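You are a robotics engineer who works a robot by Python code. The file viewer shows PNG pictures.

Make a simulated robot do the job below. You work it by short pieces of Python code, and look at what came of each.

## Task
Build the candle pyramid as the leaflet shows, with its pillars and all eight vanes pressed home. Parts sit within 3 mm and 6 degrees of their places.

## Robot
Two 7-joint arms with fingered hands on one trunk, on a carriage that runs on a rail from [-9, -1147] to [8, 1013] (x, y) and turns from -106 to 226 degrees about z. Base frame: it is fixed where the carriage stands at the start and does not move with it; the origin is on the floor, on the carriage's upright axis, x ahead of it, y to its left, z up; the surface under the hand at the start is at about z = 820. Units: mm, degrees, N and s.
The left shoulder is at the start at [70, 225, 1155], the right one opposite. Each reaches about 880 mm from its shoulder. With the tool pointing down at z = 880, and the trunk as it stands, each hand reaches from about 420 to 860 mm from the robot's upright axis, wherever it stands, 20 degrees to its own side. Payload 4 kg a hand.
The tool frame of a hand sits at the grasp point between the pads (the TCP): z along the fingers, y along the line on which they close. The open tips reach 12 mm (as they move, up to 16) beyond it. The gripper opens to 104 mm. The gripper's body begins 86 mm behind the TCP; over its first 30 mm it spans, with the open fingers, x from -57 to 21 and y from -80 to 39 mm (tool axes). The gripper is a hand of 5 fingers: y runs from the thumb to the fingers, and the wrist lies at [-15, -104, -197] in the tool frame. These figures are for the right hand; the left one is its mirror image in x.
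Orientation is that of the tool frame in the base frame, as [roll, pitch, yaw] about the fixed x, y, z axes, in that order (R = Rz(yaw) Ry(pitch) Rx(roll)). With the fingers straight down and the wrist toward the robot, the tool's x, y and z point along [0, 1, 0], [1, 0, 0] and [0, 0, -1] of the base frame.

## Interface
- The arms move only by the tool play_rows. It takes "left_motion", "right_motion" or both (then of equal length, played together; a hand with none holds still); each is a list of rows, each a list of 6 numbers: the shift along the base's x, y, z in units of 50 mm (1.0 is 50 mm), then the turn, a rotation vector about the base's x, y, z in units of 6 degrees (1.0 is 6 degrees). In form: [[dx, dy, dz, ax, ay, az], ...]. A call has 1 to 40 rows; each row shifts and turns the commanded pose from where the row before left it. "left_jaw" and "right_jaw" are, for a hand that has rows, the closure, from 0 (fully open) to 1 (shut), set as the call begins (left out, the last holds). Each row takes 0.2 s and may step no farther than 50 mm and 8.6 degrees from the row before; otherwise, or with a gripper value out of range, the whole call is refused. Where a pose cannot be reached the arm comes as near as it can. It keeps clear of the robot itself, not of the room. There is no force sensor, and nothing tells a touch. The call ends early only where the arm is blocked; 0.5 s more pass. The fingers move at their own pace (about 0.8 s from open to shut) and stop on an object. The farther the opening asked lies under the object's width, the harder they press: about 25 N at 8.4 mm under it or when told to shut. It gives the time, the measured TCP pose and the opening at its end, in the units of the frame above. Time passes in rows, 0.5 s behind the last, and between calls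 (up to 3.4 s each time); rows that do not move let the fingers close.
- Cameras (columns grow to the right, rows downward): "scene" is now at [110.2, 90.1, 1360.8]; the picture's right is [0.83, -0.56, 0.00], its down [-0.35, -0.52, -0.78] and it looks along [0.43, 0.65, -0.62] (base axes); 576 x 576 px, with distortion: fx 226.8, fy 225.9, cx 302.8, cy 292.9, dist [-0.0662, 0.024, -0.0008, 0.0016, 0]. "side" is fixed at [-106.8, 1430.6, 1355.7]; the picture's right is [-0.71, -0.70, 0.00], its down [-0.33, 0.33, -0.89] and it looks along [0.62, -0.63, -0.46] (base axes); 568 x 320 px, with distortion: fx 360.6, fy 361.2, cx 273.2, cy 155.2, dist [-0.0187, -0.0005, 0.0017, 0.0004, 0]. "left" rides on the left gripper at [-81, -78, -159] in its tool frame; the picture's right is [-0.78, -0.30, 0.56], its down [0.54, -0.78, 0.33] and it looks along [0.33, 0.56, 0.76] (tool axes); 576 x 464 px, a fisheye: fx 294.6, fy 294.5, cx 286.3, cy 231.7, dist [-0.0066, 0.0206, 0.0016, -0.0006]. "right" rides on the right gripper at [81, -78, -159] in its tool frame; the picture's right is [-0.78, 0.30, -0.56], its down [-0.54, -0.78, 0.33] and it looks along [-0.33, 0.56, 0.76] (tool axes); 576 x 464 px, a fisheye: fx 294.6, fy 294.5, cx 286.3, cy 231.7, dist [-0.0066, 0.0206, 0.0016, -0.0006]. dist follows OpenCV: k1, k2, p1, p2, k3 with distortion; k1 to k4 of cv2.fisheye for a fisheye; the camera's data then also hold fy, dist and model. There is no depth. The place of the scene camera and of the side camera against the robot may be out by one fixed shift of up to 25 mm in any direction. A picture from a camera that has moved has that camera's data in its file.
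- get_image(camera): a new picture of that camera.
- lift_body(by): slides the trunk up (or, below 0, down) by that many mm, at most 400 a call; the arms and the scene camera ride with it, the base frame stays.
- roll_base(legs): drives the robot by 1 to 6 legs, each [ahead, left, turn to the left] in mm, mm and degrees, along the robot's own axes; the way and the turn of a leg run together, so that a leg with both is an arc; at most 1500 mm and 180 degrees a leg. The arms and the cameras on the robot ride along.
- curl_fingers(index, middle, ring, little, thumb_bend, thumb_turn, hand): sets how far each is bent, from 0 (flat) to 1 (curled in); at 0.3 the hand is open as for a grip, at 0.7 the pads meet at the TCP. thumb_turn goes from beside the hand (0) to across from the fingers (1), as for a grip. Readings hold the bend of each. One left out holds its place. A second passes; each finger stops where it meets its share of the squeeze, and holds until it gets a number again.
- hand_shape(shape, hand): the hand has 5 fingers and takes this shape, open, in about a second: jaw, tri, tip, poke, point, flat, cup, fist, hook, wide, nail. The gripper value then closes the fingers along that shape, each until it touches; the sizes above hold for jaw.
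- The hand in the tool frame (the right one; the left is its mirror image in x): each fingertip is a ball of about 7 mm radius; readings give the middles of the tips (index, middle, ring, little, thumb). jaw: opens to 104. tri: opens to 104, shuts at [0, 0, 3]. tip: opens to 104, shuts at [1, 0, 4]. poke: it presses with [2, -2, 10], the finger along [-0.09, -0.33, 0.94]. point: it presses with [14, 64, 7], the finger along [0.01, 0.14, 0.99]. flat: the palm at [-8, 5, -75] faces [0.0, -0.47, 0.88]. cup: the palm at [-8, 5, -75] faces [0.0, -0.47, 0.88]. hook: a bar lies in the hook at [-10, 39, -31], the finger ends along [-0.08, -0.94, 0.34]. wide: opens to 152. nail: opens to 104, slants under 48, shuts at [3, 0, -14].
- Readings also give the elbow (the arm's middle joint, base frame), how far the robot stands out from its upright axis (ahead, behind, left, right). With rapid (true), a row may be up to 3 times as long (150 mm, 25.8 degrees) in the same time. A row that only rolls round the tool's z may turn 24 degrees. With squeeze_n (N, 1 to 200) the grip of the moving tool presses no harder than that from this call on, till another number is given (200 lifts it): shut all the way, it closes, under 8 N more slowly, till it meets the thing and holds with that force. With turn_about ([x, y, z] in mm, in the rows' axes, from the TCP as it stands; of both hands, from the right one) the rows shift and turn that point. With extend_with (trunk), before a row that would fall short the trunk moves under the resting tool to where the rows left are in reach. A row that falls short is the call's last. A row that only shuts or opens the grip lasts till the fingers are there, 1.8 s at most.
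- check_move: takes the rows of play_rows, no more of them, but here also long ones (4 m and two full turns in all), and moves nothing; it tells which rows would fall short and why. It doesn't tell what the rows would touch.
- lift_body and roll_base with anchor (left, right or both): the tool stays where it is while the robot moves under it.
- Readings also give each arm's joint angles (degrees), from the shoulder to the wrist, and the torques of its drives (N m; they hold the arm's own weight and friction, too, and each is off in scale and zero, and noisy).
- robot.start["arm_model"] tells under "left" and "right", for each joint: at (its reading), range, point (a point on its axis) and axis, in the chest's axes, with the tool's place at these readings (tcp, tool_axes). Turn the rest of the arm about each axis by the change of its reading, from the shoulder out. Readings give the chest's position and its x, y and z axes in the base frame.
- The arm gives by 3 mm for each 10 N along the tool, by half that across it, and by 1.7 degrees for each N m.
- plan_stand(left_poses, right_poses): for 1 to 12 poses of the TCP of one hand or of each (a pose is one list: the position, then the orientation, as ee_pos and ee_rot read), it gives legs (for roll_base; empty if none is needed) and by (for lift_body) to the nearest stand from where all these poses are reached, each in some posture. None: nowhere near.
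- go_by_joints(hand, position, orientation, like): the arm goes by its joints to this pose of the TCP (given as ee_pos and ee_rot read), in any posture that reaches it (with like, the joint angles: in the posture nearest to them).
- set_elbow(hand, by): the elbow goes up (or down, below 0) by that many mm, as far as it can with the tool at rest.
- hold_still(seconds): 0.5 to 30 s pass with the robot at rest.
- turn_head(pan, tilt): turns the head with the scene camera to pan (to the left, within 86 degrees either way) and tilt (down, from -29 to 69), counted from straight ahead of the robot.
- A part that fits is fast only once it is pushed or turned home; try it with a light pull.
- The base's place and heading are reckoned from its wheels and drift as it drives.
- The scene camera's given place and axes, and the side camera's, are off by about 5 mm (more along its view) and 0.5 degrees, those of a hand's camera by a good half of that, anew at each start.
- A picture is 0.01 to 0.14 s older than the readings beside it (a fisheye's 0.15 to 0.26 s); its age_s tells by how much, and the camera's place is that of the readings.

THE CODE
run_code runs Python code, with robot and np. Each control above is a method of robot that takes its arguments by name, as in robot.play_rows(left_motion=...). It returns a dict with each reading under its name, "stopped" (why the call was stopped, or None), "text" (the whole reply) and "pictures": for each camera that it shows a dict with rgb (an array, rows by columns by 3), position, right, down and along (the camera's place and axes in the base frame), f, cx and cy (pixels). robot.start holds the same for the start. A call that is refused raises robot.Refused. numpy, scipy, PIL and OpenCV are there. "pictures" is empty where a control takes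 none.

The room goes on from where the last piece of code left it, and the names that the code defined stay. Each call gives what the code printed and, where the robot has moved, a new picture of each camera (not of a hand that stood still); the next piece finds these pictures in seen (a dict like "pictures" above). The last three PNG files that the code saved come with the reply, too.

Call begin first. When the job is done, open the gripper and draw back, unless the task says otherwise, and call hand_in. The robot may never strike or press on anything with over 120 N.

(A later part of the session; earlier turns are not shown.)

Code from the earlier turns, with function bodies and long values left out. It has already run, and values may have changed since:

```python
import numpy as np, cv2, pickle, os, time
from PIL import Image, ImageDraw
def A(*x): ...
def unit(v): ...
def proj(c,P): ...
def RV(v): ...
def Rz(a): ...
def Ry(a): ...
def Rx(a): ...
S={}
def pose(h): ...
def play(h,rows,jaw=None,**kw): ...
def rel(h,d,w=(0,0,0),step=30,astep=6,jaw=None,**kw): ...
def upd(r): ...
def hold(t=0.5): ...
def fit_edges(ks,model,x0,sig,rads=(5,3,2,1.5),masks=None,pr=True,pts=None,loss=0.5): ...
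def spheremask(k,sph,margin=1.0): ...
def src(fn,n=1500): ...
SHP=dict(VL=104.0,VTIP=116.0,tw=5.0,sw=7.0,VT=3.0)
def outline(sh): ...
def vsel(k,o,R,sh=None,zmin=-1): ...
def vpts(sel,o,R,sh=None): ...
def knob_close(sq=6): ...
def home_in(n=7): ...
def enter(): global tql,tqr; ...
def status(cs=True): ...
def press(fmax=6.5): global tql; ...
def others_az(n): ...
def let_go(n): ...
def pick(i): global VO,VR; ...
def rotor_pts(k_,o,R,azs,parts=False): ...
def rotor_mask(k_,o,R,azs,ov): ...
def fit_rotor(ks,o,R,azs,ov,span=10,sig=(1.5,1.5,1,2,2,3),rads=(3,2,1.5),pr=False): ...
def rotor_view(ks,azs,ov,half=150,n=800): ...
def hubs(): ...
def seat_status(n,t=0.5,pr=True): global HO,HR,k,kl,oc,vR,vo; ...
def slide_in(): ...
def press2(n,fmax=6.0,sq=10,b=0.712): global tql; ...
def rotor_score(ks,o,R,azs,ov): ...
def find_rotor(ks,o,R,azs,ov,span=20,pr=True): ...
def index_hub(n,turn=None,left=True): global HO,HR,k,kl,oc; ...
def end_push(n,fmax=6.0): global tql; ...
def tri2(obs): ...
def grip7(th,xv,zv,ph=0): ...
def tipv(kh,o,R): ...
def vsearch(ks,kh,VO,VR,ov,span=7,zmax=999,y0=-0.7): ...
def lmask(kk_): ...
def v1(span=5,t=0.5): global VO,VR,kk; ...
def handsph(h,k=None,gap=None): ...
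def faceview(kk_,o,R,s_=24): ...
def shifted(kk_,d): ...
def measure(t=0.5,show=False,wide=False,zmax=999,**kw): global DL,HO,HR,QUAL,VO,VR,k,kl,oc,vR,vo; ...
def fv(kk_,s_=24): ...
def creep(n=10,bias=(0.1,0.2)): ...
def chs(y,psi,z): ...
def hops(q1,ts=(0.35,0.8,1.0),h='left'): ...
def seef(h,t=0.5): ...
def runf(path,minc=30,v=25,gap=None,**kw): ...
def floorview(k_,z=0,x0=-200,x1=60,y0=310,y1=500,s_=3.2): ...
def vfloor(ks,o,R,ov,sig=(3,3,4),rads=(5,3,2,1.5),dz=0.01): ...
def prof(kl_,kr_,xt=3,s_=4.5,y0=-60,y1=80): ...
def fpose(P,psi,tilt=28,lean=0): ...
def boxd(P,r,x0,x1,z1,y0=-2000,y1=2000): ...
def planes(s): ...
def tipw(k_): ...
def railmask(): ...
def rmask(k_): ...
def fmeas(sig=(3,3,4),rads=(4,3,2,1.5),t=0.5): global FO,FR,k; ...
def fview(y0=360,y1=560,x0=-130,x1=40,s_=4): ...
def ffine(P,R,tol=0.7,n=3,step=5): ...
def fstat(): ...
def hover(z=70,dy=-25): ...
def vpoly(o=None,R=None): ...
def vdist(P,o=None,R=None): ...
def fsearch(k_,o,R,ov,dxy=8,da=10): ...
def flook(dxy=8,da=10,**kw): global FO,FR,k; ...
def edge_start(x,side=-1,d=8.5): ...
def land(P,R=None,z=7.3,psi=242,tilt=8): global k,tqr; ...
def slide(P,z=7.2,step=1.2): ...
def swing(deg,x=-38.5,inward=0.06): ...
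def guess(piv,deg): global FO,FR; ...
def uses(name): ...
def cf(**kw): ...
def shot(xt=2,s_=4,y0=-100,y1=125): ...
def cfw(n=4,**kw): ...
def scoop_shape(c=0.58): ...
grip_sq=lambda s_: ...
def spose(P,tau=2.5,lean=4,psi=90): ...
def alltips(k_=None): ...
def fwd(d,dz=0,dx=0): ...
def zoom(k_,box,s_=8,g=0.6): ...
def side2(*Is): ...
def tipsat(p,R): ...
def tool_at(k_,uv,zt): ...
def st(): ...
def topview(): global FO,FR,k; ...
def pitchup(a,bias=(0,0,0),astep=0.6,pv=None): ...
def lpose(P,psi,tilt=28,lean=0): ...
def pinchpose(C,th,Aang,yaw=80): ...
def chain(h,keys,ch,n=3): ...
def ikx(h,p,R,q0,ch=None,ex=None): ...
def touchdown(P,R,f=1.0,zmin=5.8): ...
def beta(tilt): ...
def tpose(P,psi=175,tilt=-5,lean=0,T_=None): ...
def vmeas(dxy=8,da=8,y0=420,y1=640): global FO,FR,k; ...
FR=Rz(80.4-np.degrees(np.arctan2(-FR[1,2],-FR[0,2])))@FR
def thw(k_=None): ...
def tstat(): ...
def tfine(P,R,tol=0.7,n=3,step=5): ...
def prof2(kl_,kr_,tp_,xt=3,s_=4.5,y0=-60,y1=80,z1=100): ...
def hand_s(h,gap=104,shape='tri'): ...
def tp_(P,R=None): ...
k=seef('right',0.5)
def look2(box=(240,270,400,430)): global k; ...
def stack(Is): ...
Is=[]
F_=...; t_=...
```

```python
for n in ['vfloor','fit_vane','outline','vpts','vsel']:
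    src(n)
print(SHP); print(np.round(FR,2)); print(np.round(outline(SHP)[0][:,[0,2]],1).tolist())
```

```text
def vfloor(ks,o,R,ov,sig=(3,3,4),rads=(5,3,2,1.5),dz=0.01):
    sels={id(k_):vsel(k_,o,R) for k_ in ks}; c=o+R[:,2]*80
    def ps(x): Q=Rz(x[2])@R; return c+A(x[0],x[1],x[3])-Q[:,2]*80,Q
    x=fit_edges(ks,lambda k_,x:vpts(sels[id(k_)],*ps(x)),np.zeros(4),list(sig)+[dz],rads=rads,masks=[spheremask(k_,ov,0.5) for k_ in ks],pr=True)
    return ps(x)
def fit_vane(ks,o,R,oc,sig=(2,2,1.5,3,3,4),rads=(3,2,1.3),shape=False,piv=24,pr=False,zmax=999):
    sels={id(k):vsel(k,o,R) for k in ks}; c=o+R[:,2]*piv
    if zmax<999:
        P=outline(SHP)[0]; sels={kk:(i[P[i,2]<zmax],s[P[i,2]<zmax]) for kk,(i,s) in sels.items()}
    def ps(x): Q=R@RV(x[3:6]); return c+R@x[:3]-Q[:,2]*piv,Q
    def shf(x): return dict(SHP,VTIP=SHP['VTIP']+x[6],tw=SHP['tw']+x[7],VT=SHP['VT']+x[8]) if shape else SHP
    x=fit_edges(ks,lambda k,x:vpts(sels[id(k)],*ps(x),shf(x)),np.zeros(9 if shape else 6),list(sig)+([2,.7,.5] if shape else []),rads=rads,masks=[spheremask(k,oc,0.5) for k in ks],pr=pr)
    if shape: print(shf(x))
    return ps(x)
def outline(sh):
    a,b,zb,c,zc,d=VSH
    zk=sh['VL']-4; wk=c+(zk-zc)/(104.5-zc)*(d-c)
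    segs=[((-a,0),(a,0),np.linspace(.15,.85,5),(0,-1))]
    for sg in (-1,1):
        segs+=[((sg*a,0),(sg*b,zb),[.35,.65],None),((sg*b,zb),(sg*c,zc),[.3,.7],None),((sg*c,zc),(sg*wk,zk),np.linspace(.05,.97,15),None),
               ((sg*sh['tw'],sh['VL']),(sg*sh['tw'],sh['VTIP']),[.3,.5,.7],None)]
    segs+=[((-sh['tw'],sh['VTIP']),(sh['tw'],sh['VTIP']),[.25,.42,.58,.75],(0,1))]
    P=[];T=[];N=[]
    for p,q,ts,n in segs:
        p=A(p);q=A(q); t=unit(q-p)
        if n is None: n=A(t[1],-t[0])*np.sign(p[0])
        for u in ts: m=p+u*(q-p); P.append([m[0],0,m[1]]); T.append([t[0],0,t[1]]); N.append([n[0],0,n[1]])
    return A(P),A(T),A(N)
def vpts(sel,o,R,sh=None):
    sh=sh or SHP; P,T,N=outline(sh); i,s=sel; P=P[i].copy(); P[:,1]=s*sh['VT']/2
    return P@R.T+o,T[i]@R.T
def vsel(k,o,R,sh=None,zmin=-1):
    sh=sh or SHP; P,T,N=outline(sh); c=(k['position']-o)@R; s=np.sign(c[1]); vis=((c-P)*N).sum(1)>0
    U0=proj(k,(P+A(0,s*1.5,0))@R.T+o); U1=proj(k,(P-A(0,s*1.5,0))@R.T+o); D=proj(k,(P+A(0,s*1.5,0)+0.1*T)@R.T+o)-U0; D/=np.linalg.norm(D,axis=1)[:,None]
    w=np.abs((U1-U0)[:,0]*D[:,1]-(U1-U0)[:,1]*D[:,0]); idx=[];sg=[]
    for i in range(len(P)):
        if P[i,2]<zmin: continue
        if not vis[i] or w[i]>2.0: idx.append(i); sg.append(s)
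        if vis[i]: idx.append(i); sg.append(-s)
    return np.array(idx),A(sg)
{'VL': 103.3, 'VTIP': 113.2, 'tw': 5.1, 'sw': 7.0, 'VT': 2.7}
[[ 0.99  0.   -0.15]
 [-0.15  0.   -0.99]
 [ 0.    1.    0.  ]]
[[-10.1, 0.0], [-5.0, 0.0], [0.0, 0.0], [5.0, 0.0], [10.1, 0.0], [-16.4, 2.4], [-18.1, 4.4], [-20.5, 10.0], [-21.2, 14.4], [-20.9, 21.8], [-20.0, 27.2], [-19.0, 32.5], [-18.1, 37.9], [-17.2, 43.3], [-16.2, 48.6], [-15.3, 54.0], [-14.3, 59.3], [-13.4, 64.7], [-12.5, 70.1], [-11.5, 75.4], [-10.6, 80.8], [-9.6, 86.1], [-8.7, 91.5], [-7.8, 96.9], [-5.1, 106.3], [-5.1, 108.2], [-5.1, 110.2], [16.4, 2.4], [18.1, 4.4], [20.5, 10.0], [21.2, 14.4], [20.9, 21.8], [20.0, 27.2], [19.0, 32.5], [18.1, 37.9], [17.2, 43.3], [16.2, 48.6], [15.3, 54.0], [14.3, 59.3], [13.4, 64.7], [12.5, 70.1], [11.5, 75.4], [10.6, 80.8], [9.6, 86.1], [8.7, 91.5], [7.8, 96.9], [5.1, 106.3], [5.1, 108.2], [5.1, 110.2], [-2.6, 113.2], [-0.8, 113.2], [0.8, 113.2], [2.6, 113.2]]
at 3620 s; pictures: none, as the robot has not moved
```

```python
PA=A(-5.1,-1.35,113.2); PB=A(-21.5,-1.35,18)
def rollpose(x):
    """x: xa, ya, yaw of the floor edge from +y toward +x, roll, pitch, za"""
    e=unit(PB-PA); u=np.cross(e,A(0,1,0)); u=u*np.sign(u[0]); B=np.c_[u,e,A(0,1,0)]
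    Wd=Rz(-x[2])@Rx(x[4] if len(x)>4 else 0)@Ry(-x[3]); R=Wd@B.T
    return A(x[0],x[1],x[5] if len(x)>5 else 0)-R@PA,R
def vshape():
    P=outline(SHP)[0]; r=P[P[:,0]>0]; r=r[np.argsort(r[:,2]+np.where(r[:,2]<1,r[:,0]*1e-3,0)-np.where(r[:,2]>113,r[:,0]*1e-3,0))]
    r=np.vstack([r[r[:,2]<100],[[7.0,0,102.5],[5.1,0,103.3]],r[r[:,2]>100]]); return np.vstack([r,(r*A(-1,1,1))[::-1]])
VQ=vshape()
def occ(k_,s_=2):
    M=np.ones((464*s_,576*s_),np.uint8)
    for c_ in rmask(k_):
        u=proj(k_,c_[None,:3])[0]; r_=(c_[3]+1.0)/np.linalg.norm(c_[:3]-k_['position'])*k_['f']*1.08
        cv2.circle(M,(int(u[0]*s_),int(u[1]*s_)),int(r_*s_),0,-1)
    ys=np.linspace(380,700,30); Q=np.vstack([np.c_[np.full(30,-24.5),ys,np.full(30,26)],np.c_[np.full(30,25),ys[::-1],np.full(30,26)]])
    cv2.fillPoly(M,[np.round(proj(k_,Q)*s_).astype(np.int32)],0); return M
def vmask(k_,o,R,s_=2):
    M=np.zeros((464*s_,576*s_),np.uint8)
    for y_ in (-1.35,0,1.35): cv2.fillPoly(M,[np.round(((proj(k_,(VQ+A(0,y_,0))@R.T+o)+0.5)*s_-0.5)*16).astype(np.int32)],1,shift=4)
    return M
def woodw(k_,s_=2):
    I=cv2.resize(np.asarray(k_['rgb']),None,fx=s_,fy=s_,interpolation=cv2.INTER_CUBIC).astype(float); I=cv2.GaussianBlur(I,(0,0),1)
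    return np.clip(((I[...,0]-I[...,2])/(I[...,0]+8)-0.14)/0.08,-1,1)
from scipy.optimize import minimize
def rollfit(k_,x0,span=20,sig=(1.5,3,3,30)):
    W=woodw(k_)*occ(k_); x0=A(x0)
    def sc(x): return -(W*vmask(k_,*rollpose(x))).sum()/40+(((x-x0)/A(sig))**2).sum()
    c=sorted((sc(x0+A(0,0,a,b)),a,b) for a in (-4,-2,0,2,4) for b in np.arange(-span,span+1,5))
    x=x0+A(0,0,c[0][1],c[0][2]); r_=minimize(sc,x,method='Nelder-Mead',options=dict(initial_simplex=np.vstack([x,x+np.diag([1,1.5,1.5,4])]),maxfev=120,xatol=0.2,fatol=0.05))
    print('roll fit',np.round(r_.x,1),'score %.0f'%-r_.fun); return r_.x
def rview(k_,x=None,box=(230,270,420,464),s_=4,pose_=None):
    I=zoom(k_,box,s_); D=ImageDraw.Draw(I)
    if x is not None or pose_ is not None:
        o,R=pose_ or rollpose(x); sg=np.sign((k_['position']-o)@R[:,1])
        for u in proj(k_,(VQ+A(0,1.35*sg,0))@R.T+o): X,Y=(u[0]+0.5-box[0])*s_,(u[1]+0.5-box[1])*s_; D.ellipse([X-1,Y-1,X+1,Y+1],fill=(0,255,0))
    return I
k=seef('right',0); XR=rollfit(k,(-80,458.5,6,20)); rview(k,XR,s_=5).save('a.png')
```

```text
roll fit [-80.5 463.6   6.8   6.2] score 295
at 3620 s; pictures: a.png
```

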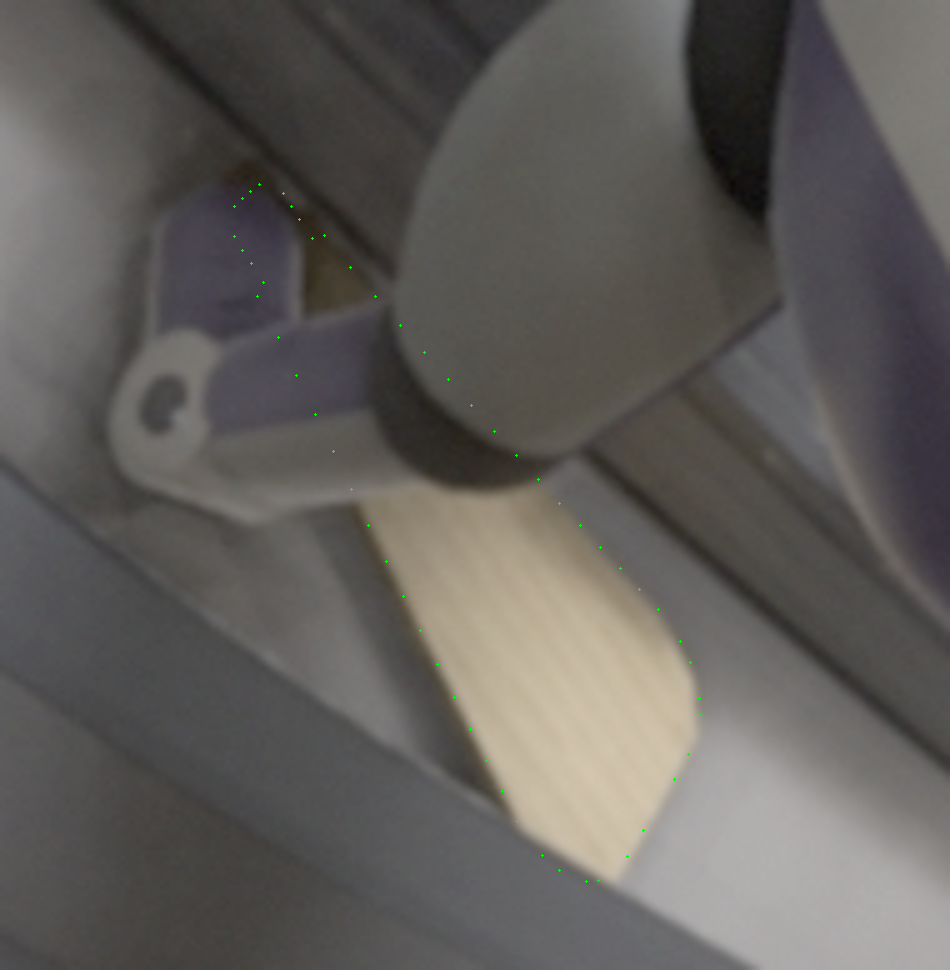

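```python
def rollfit(k_,x0,span=20,sig=(1.0,1.0,3,30,3,2),pr=True):
    W=woodw(k_)*occ(k_); x0=A(x0); best=[]
    def sc(x): return -(W*vmask(k_,*rollpose(x))).sum()/40+(((x-x0)/A(sig))**2).sum()*0.5+10*max(0,-x[5])+10*max(0,-(x[5]+95*np.radians(x[4])))
    c=sorted((sc(x0+A(0,0,a,b,p_,0)),a,b,p_) for a in (-3,0,3) for b in np.arange(-span,span+1,5) for p_ in (0,2,4))
    for c_ in c[:2]:
        x=x0+A(0,0,c_[1],c_[2],c_[3],0); r_=minimize(sc,x,method='Nelder-Mead',options=dict(initial_simplex=np.vstack([x,x+np.diag([1,1,1.5,4,1.5,1])]),maxfev=220,xatol=0.2,fatol=0.05)); best.append((r_.fun,list(r_.x)))
    f_,x=min(best); x=A(x)
    if pr: print('roll fit',np.round(x,1),'score %.0f'%-f_)
    return x
import time; t0_=time.time()
XR=rollfit(k,(-80,459.5,6,15,0,0)); print(time.time()-t0_); rview(k,XR,s_=5).save('a.png')
```

```text
roll fit [-81.5 459.3   8.7   7.8   1.9   1.2] score 303
0.8932135105133057
at 3620 s; pictures: a.png
```

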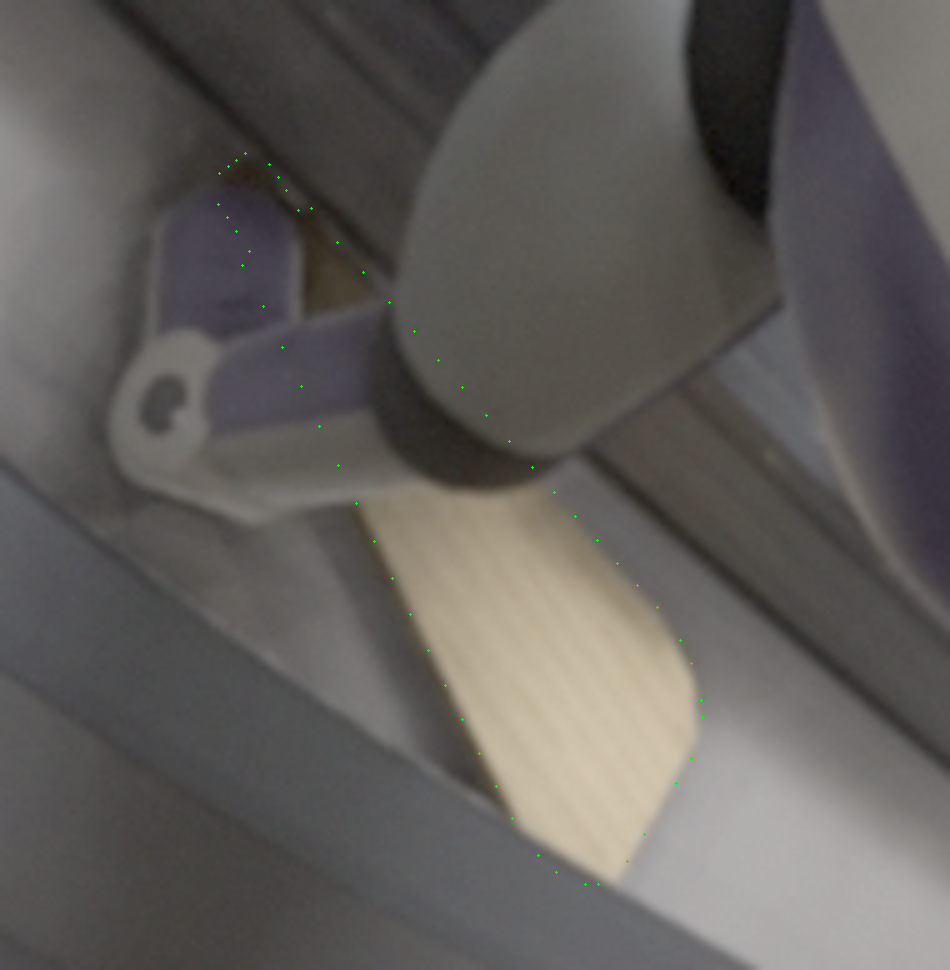

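```python
Is=[]
def stepfit(d,w=(0,0,0)):
    global k,XR,t_,F_
    rel('right',d,w,step=1.5); t_,F_=tstat(); k=seef('right',0); XR=rollfit(k,XR,span=15); return rview(k,XR,s_=3)
for i in range(3):
    Is.append(stepfit((0,0,1.0)))
side2(*Is).save('a.png')
```

```text
thumb [-65.3 458.9  13.6] F [-7.5  1.6 -0.4] [3.8, -29.5, -13.5]
roll fit [-81.7 458.5   8.7  15.7   3.3   1.5] score 289
thumb [-63.9 459.5  13.9] F [-6.5  1.6 -0.8] [3.1, -30.2, -13.6]
roll fit [-80.4 457.7   8.1  21.2   3.7   1.1] score 262
thumb [-65.2 459.6  15.9] F [-6.2  1.7 -2.3] [3.5, -28.9, -14.0]
roll fit [-79.8 458.3   7.8  34.4   5.9   1.1] score 197
at 3624 s; pictures: scene, right, side, a.png
```

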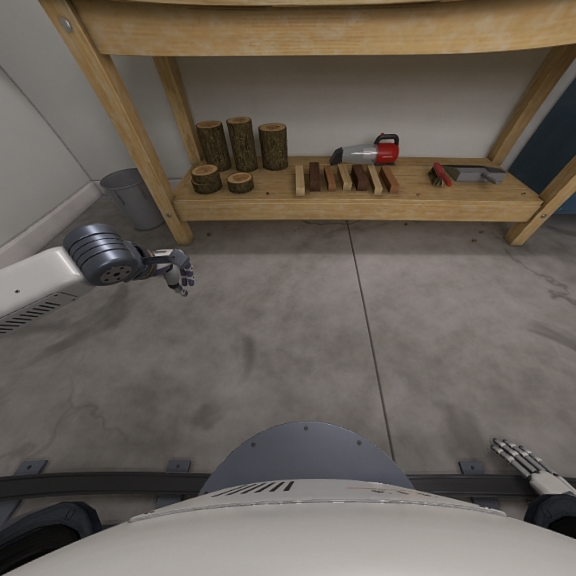

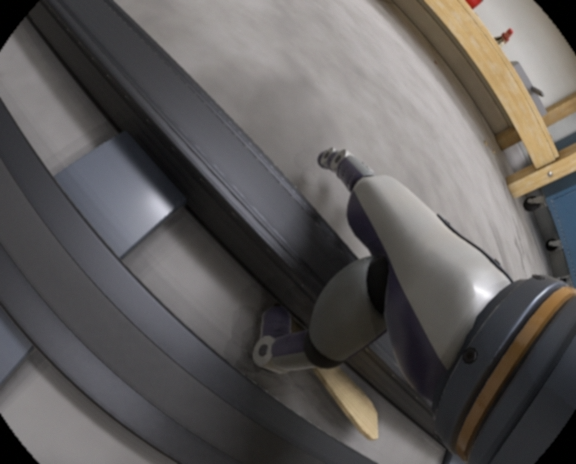

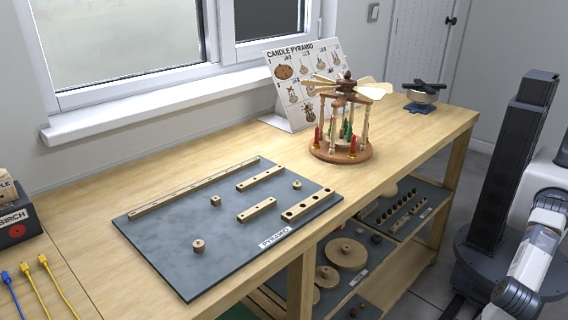

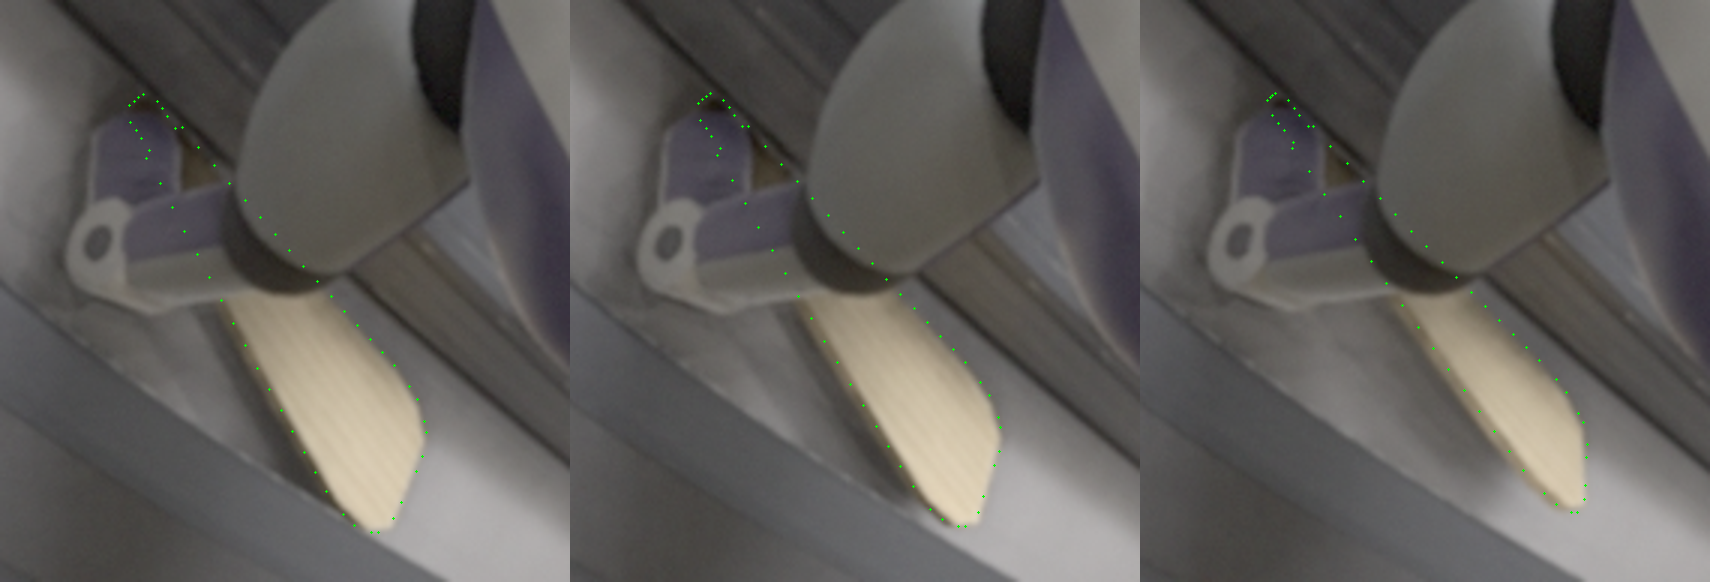

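```python
def nailtip(): 
    p,R=pose('right'); return p+R@(A(S['right_fingertips'][4])+A(0,5.5,8))
def turn_at(pv,w,d=(0,0,0),astep=0.6):
    p,R=pose('right'); w=A(w); n=max(1,int(np.ceil(np.linalg.norm(w)/astep))); rows=[]; q=p.copy()
    for i in range(1,n+1):
        q2=pv+RV(w*i/n)@(p-pv)+A(d)*i/n; rows.append([float(x) for x in list((q2-q)/50)+list(w/n/6)]); q=q2
    play('right',rows,None)
Is=[]
for i in range(2):
    turn_at(nailtip(),pose('right')[1][:,0]*-2.5); t_,F_=tstat(); k=seef('right',0); XR=rollfit(k,XR,span=15); Is.append(rview(k,XR,s_=3))
print(np.round(pose('right')[1],2))
side2(*Is).save('a.png')
```

```text
thumb [-72.9 461.5  18.9] F [-2.6  1.3 -5.1] [2.2, -24.0, -15.6]
roll fit [-80.8 457.    2.5  85.1   4.9   1.8] score 127
thumb [-72.4 460.9  18.7] F [-2.2  0.6 -3.1] [2.2, -24.0, -15.6]
roll fit [-80.3 457.3   2.6  85.    5.    1.8] score 136
[[ 0.26 -0.96 -0.08]
 [-0.97 -0.26 -0.02]
 [ 0.    0.08 -1.  ]]
at 3628 s; pictures: scene, right, side, a.png
```

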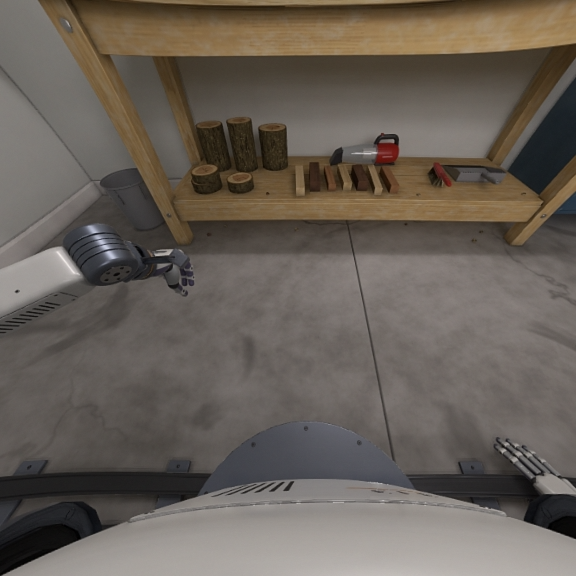

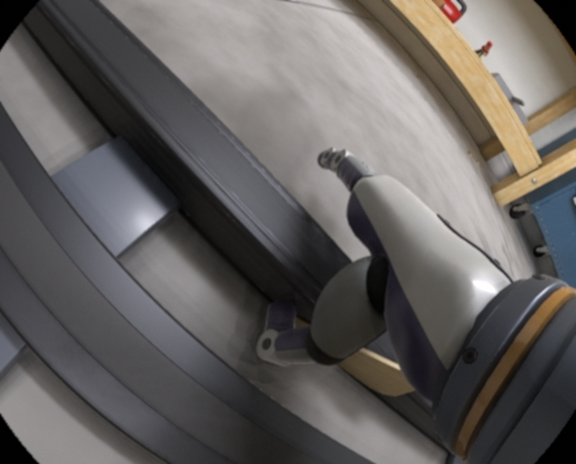

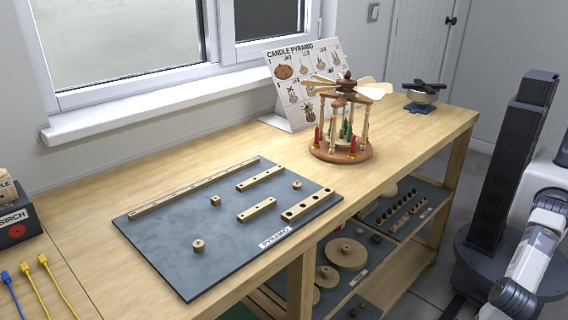

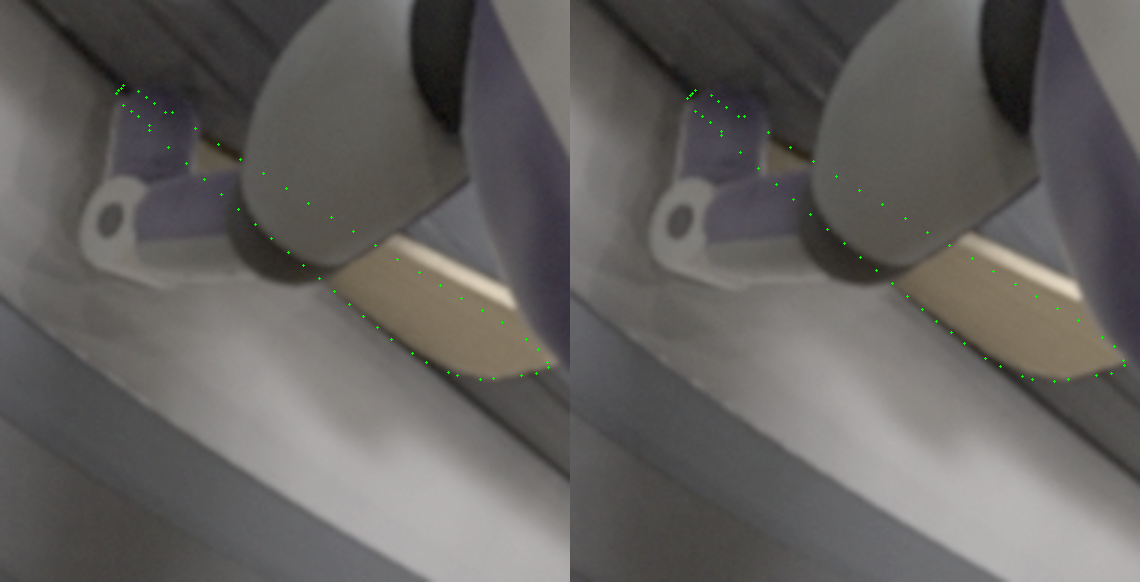

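```python
k=seef('right',0.5)
ov=rmask(k)
def rollfit_e(k_,x0,sig=(1,1.5,2,5,2,1.5),rads=(4,3,2,1.5)):
    x0=A(x0); sel=vsel(k_,*rollpose(x0))
    d=fit_edges([k_],lambda kk,x:vpts(sel,*rollpose(x0+x)),np.zeros(6),list(sig),rads=rads,masks=[spheremask(k_,rmask(k_),0.5)],pr=True)
    print('edge fit',np.round(x0+d,1)); return x0+d
def rview2(k_,x=None,box=(250,280,440,420),s_=7,pose_=None):
    I=zoom(k_,box,s_); D=ImageDraw.Draw(I); o,R=pose_ or rollpose(x)
    for sg,c_ in ((1,(255,0,0)),(-1,(0,255,0))):
        for u in proj(k_,(VQ+A(0,1.35*sg,0))@R.T+o): X,Y=(u[0]+0.5-box[0])*s_,(u[1]+0.5-box[1])*s_; D.ellipse([X-1.5,Y-1.5,X+1.5,Y+1.5],fill=c_)
    for z_ in (0,42):
        for u in proj(k_,np.c_[np.full(40,-80),np.linspace(400,620,40),np.full(40,z_)]): X,Y=(u[0]+0.5-box[0])*s_,(u[1]+0.5-box[1])*s_; D.ellipse([X-1,Y-1,X+1,Y+1],fill=(0,200,255))
    return I
XR=rollfit_e(k,(-77.5,458,0.5,89,7,0.5)); rview2(k,XR).save('a.png'); tstat()
```

```text
fit [ 0.01  0.89  0.6  -0.03  0.85  0.63] sd [0.75 0.75 0.41 0.54 0.79 1.09] n 23 med 0.08
edge fit [-77.5 458.9   1.1  89.    7.9   1.1]
thumb [-72.5 460.9  18.7] F [-2.3  0.8 -3.2] [2.2, -24.0, -15.6]
at 3629 s; pictures: scene, side, a.png
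```

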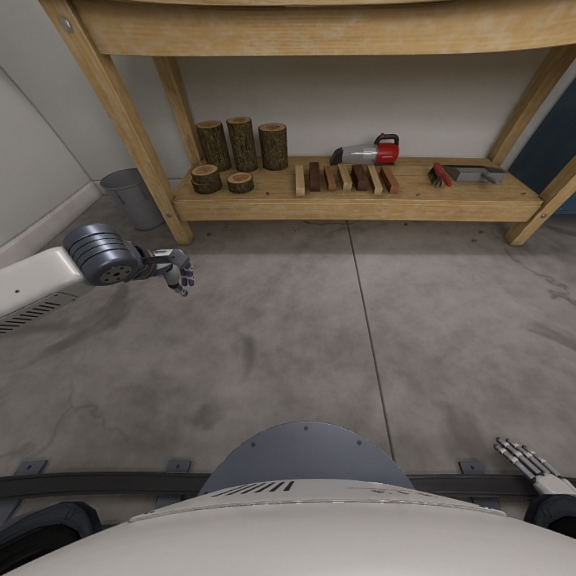

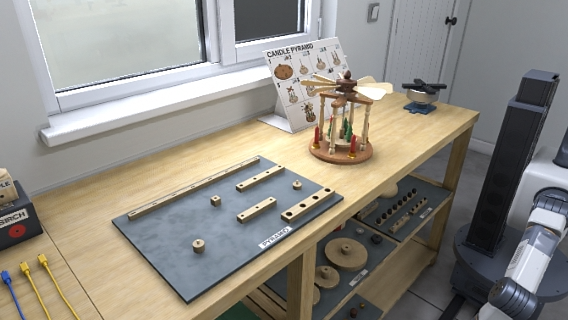

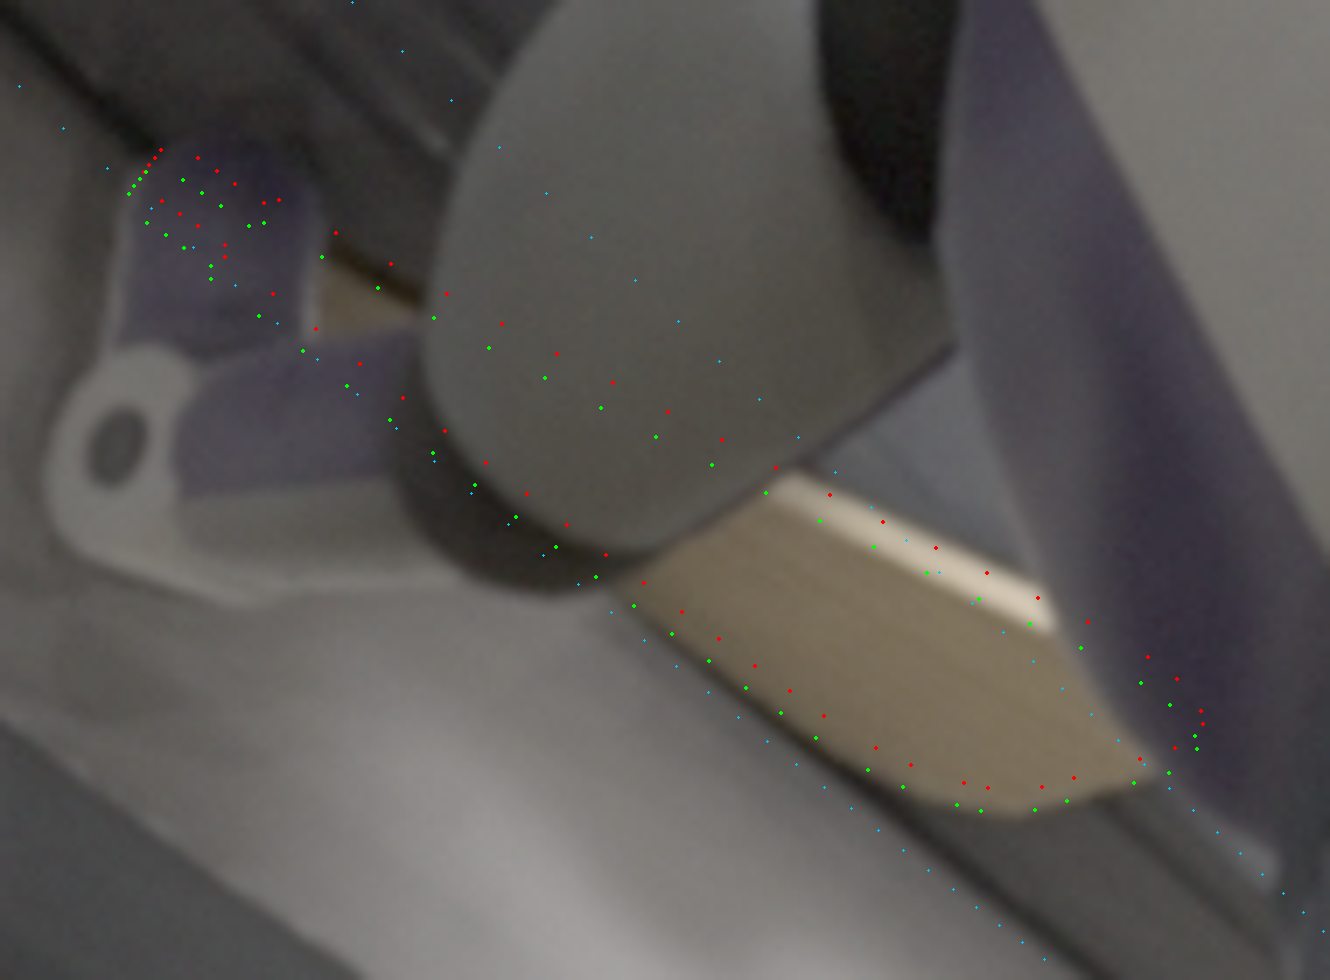

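```python
Is=[]
for i in range(12):
    rel('right',(0,0,0.55),step=0.3); t_,F_=tstat(); k=seef('right',0)
    c=[]
    for p_ in (0,-2,-4):
        x=XR+A(0,0,0,0,p_,0); x[4]=max(x[4],0); c.append((-(np.clip(woodw(k)+0.3,-1,1)*occ(k)*vmask(k,*rollpose(x))).sum(),list(x)))
    XR=rollfit_e(k,min(c)[1],sig=(0.5,0.5,1,4,2,0.7)); Is.append(rview2(k,XR,s_=3))
    if XR[4]<0.7 or XR[3]<80 or t_[2]>23: break
stack([side2(*Is[j:j+3]) for j in range(0,len(Is),3)]).save('a.png')
```

```text
thumb [-72.5 460.8  18.7] F [-2.3  0.8 -3.3] [2.2, -24.0, -15.6]
fit [-0.24 -0.01 -0.51 -3.66  0.64  0.19] sd [0.45 0.49 0.31 0.53 0.69 0.64] n 18 med 0.24
edge fit [-77.7 458.9   0.6  85.3   6.5   1.3]
thumb [-72.2 460.9  19.4] F [-0.2  0.1 -0.8] [2.2, -24.0, -15.6]
fit [-0.22  0.01  0.1  -0.16  1.46  0.25] sd [0.46 0.49 0.32 0.52 0.7  0.65] n 20 med 0.27
edge fit [-77.9 458.9   0.7  85.1   6.    1.6]
thumb [-72.2 461.1  19.5] F [-0.4  0.4 -0.8] [2.2, -24.0, -15.6]
fit [-0.05  0.01  0.39  2.95  0.25  0.16] sd [0.43 0.49 0.32 0.56 0.64 0.63] n 19 med 0.22
edge fit [-78.  458.9   1.1  88.1   4.2   1.7]
thumb [-72.7 461.1  20. ] F [ 0.  -0.4 -0.4] [2.2, -24.0, -15.6]
fit [ 0.11 -0.05  0.25  1.14 -1.16 -0.14] sd [0.4  0.49 0.29 0.47 0.56 0.63] n 32 med 0.20
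edge fit [-77.9 458.8   1.3  89.2   1.    1.6]
thumb [-73.5 461.   21.1] F [-0.5 -0.1  0.2] [2.2, -24.0, -15.6]
fit [ 0.   -0.03  0.06  0.24 -0.11  0.01] sd [0.42 0.38 0.27 0.49 0.52 0.63] n 32 med 0.19
edge fit [-77.9 458.8   1.4  89.5   0.9   1.6]
thumb [-73.5 461.   21. ] F [-0.7 -0.1  0. ] [2.2, -24.0, -15.6]
fit [-0.   -0.1  -0.01 -0.11  0.01 -0.02] sd [0.42 0.33 0.27 0.48 0.5  0.63] n 33 med 0.20
edge fit [-77.9 458.7   1.4  89.4   0.9   1.6]
thumb [-72.8 461.5  22.3] F [-0.6 -0.2 -0.4] [2.2, -24.0, -15.6]
fit [ 0.3   0.5   0.2  -0.13  0.1   0.13] sd [0.42 0.33 0.27 0.47 0.5  0.63] n 33 med 0.24
edge fit [-77.6 459.2   1.6  89.2   1.    1.7]
thumb [-72.7 461.4  22.3] F [-0.4 -0.2  0.1] [2.2, -24.0, -15.6]
fit [ 0.19  0.15 -0.1   0.06  0.04 -0.04] sd [0.41 0.33 0.27 0.47 0.5  0.62] n 32 med 0.18
edge fit [-77.4 459.4   1.5  89.3   1.1   1.7]
thumb [-72.1 461.4  23.4] F [-0.4 -0.2 -0.2] [2.2, -24.0, -15.6]
fit [ 0.2   0.24  0.07 -0.12 -0.12  0.02] sd [0.42 0.31 0.27 0.5  0.49 0.63] n 33 med 0.16
edge fit [-77.2 459.6   1.6  89.2   1.    1.7]
at 3638 s; pictures: scene, right, side, a.png
```

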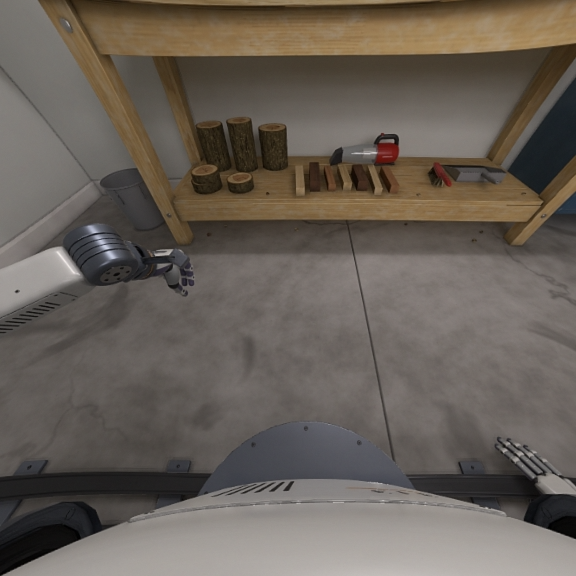

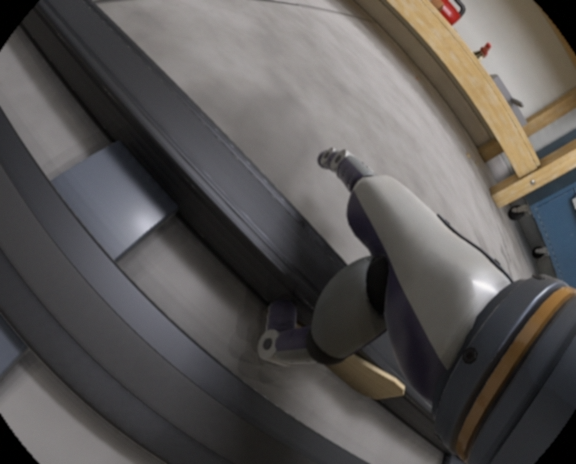

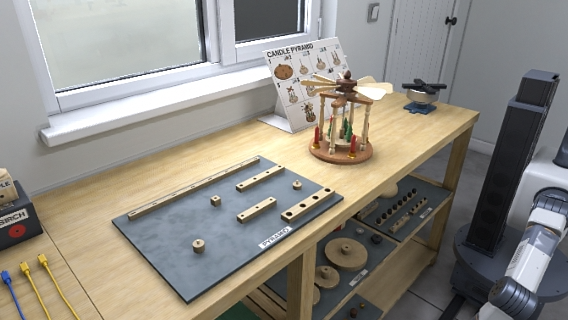

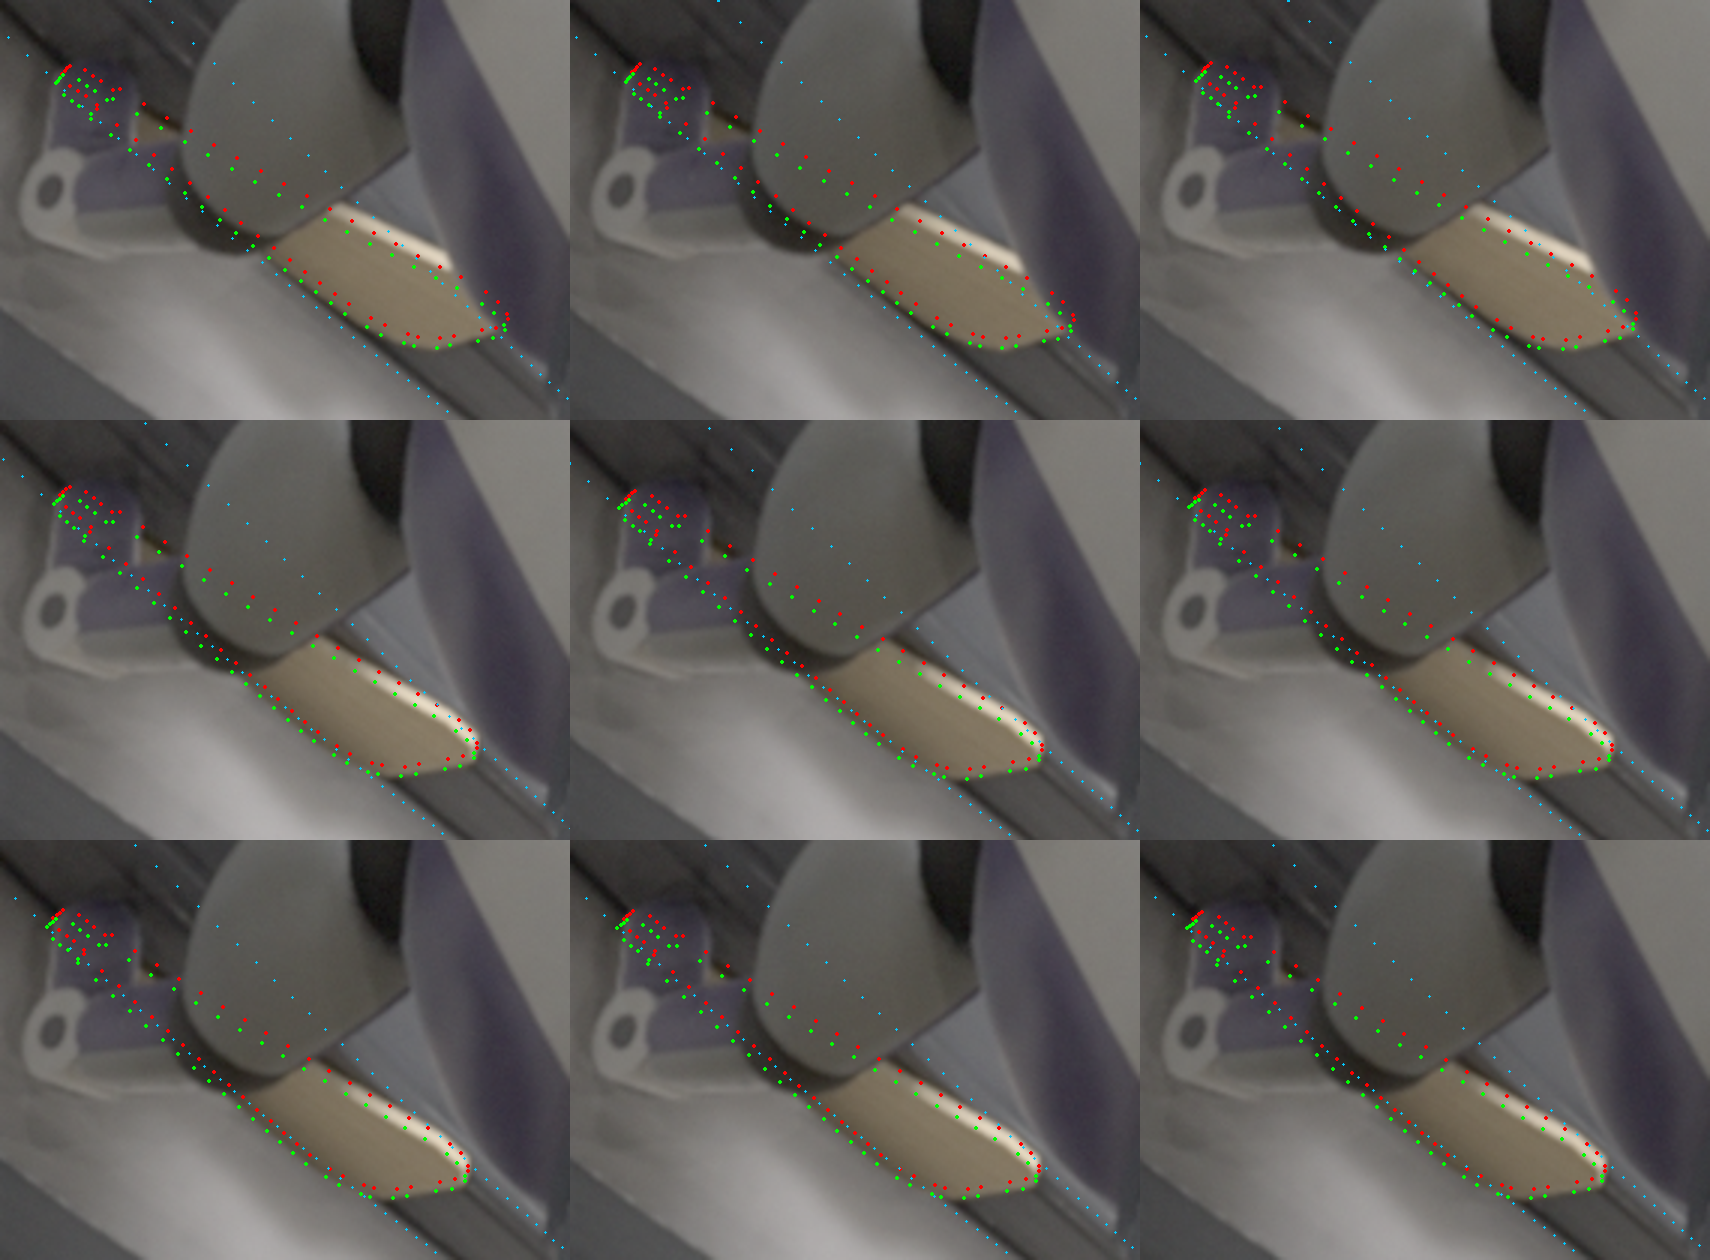

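```python
rel('right',(1.5,-2,5),step=1.2); rel('right',(6,-2,12),step=3); rel('right',(0,0,85),step=12)
cfw(thumb_bend=0.68,ring=1.0,little=1.0,n=8)
FTAB={}
for b in (0.2,0.35,0.45,0.55,0.6,0.64,0.68):
    upd(robot.curl_fingers(hand='right',index=b,middle=b)); hold(0.5); FTAB[b]=A(S['right_fingertips']); print(b,S['right_fingertips'])
k=seef('right',0.5); Image.fromarray(np.asarray(k['rgb'])).resize((1152,928),Image.BICUBIC).save('a.png')
```

```text
{'thumb_bend': 0.68, 'ring': 1.0, 'little': 1.0} [[11.6, 95.8, -24.4], [-10.8, 106.0, -19.4], [-32.8, 48.6, 3.5], [-53.9, 40.9, -11.8], [-6.8, -0.1, -5.4]] [0.0, 0.0, 0.37, 0.44, 0.74, 0.95]
  -> [[11.6, 95.8, -24.4], [-10.8, 106.0, -19.4], [-23.8, -15.8, -58.0], [-33.7, -18.0, -53.9], [-5.6, -8.5, 2.0]] [0.0, 0.0, 0.97, 0.93, 0.67, 1.0]
0.2 [[7.0, 71.4, -4.1], [-11.3, 76.2, 0.1], [-25.5, -9.5, -63.9], [-36.0, -10.1, -67.2], [-6.1, -9.3, 2.9]]
0.35 [[5.8, 52.3, 4.2], [-11.1, 52.7, 3.9], [-25.5, -9.5, -63.9], [-36.0, -10.1, -67.2], [-6.1, -9.3, 2.9]]
0.45 [[6.3, 39.7, 3.3], [-11.0, 40.7, 4.0], [-25.5, -9.5, -63.9], [-36.0, -10.1, -67.2], [-6.1, -9.3, 2.9]]
0.55 [[5.7, 27.3, 4.5], [-10.8, 26.8, 3.5], [-25.5, -9.5, -63.9], [-36.0, -10.1, -67.2], [-6.1, -9.3, 2.9]]
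0.6 [[5.5, 20.0, 4.8], [-11.4, 19.9, 3.7], [-25.5, -9.5, -63.9], [-36.0, -10.1, -67.2], [-6.1, -9.3, 2.9]]
0.64 [[6.1, 14.9, 4.2], [-10.8, 15.7, 3.3], [-25.5, -9.5, -63.9], [-36.0, -10.1, -67.2], [-6.1, -9.3, 2.9]]
0.68 [[6.5, 9.6, 3.9], [-11.8, 10.0, 3.9], [-25.5, -9.5, -63.9], [-36.0, -10.1, -67.2], [-6.1, -9.3, 2.9]]
at 3659 s; pictures: scene, right, side, a.png
```

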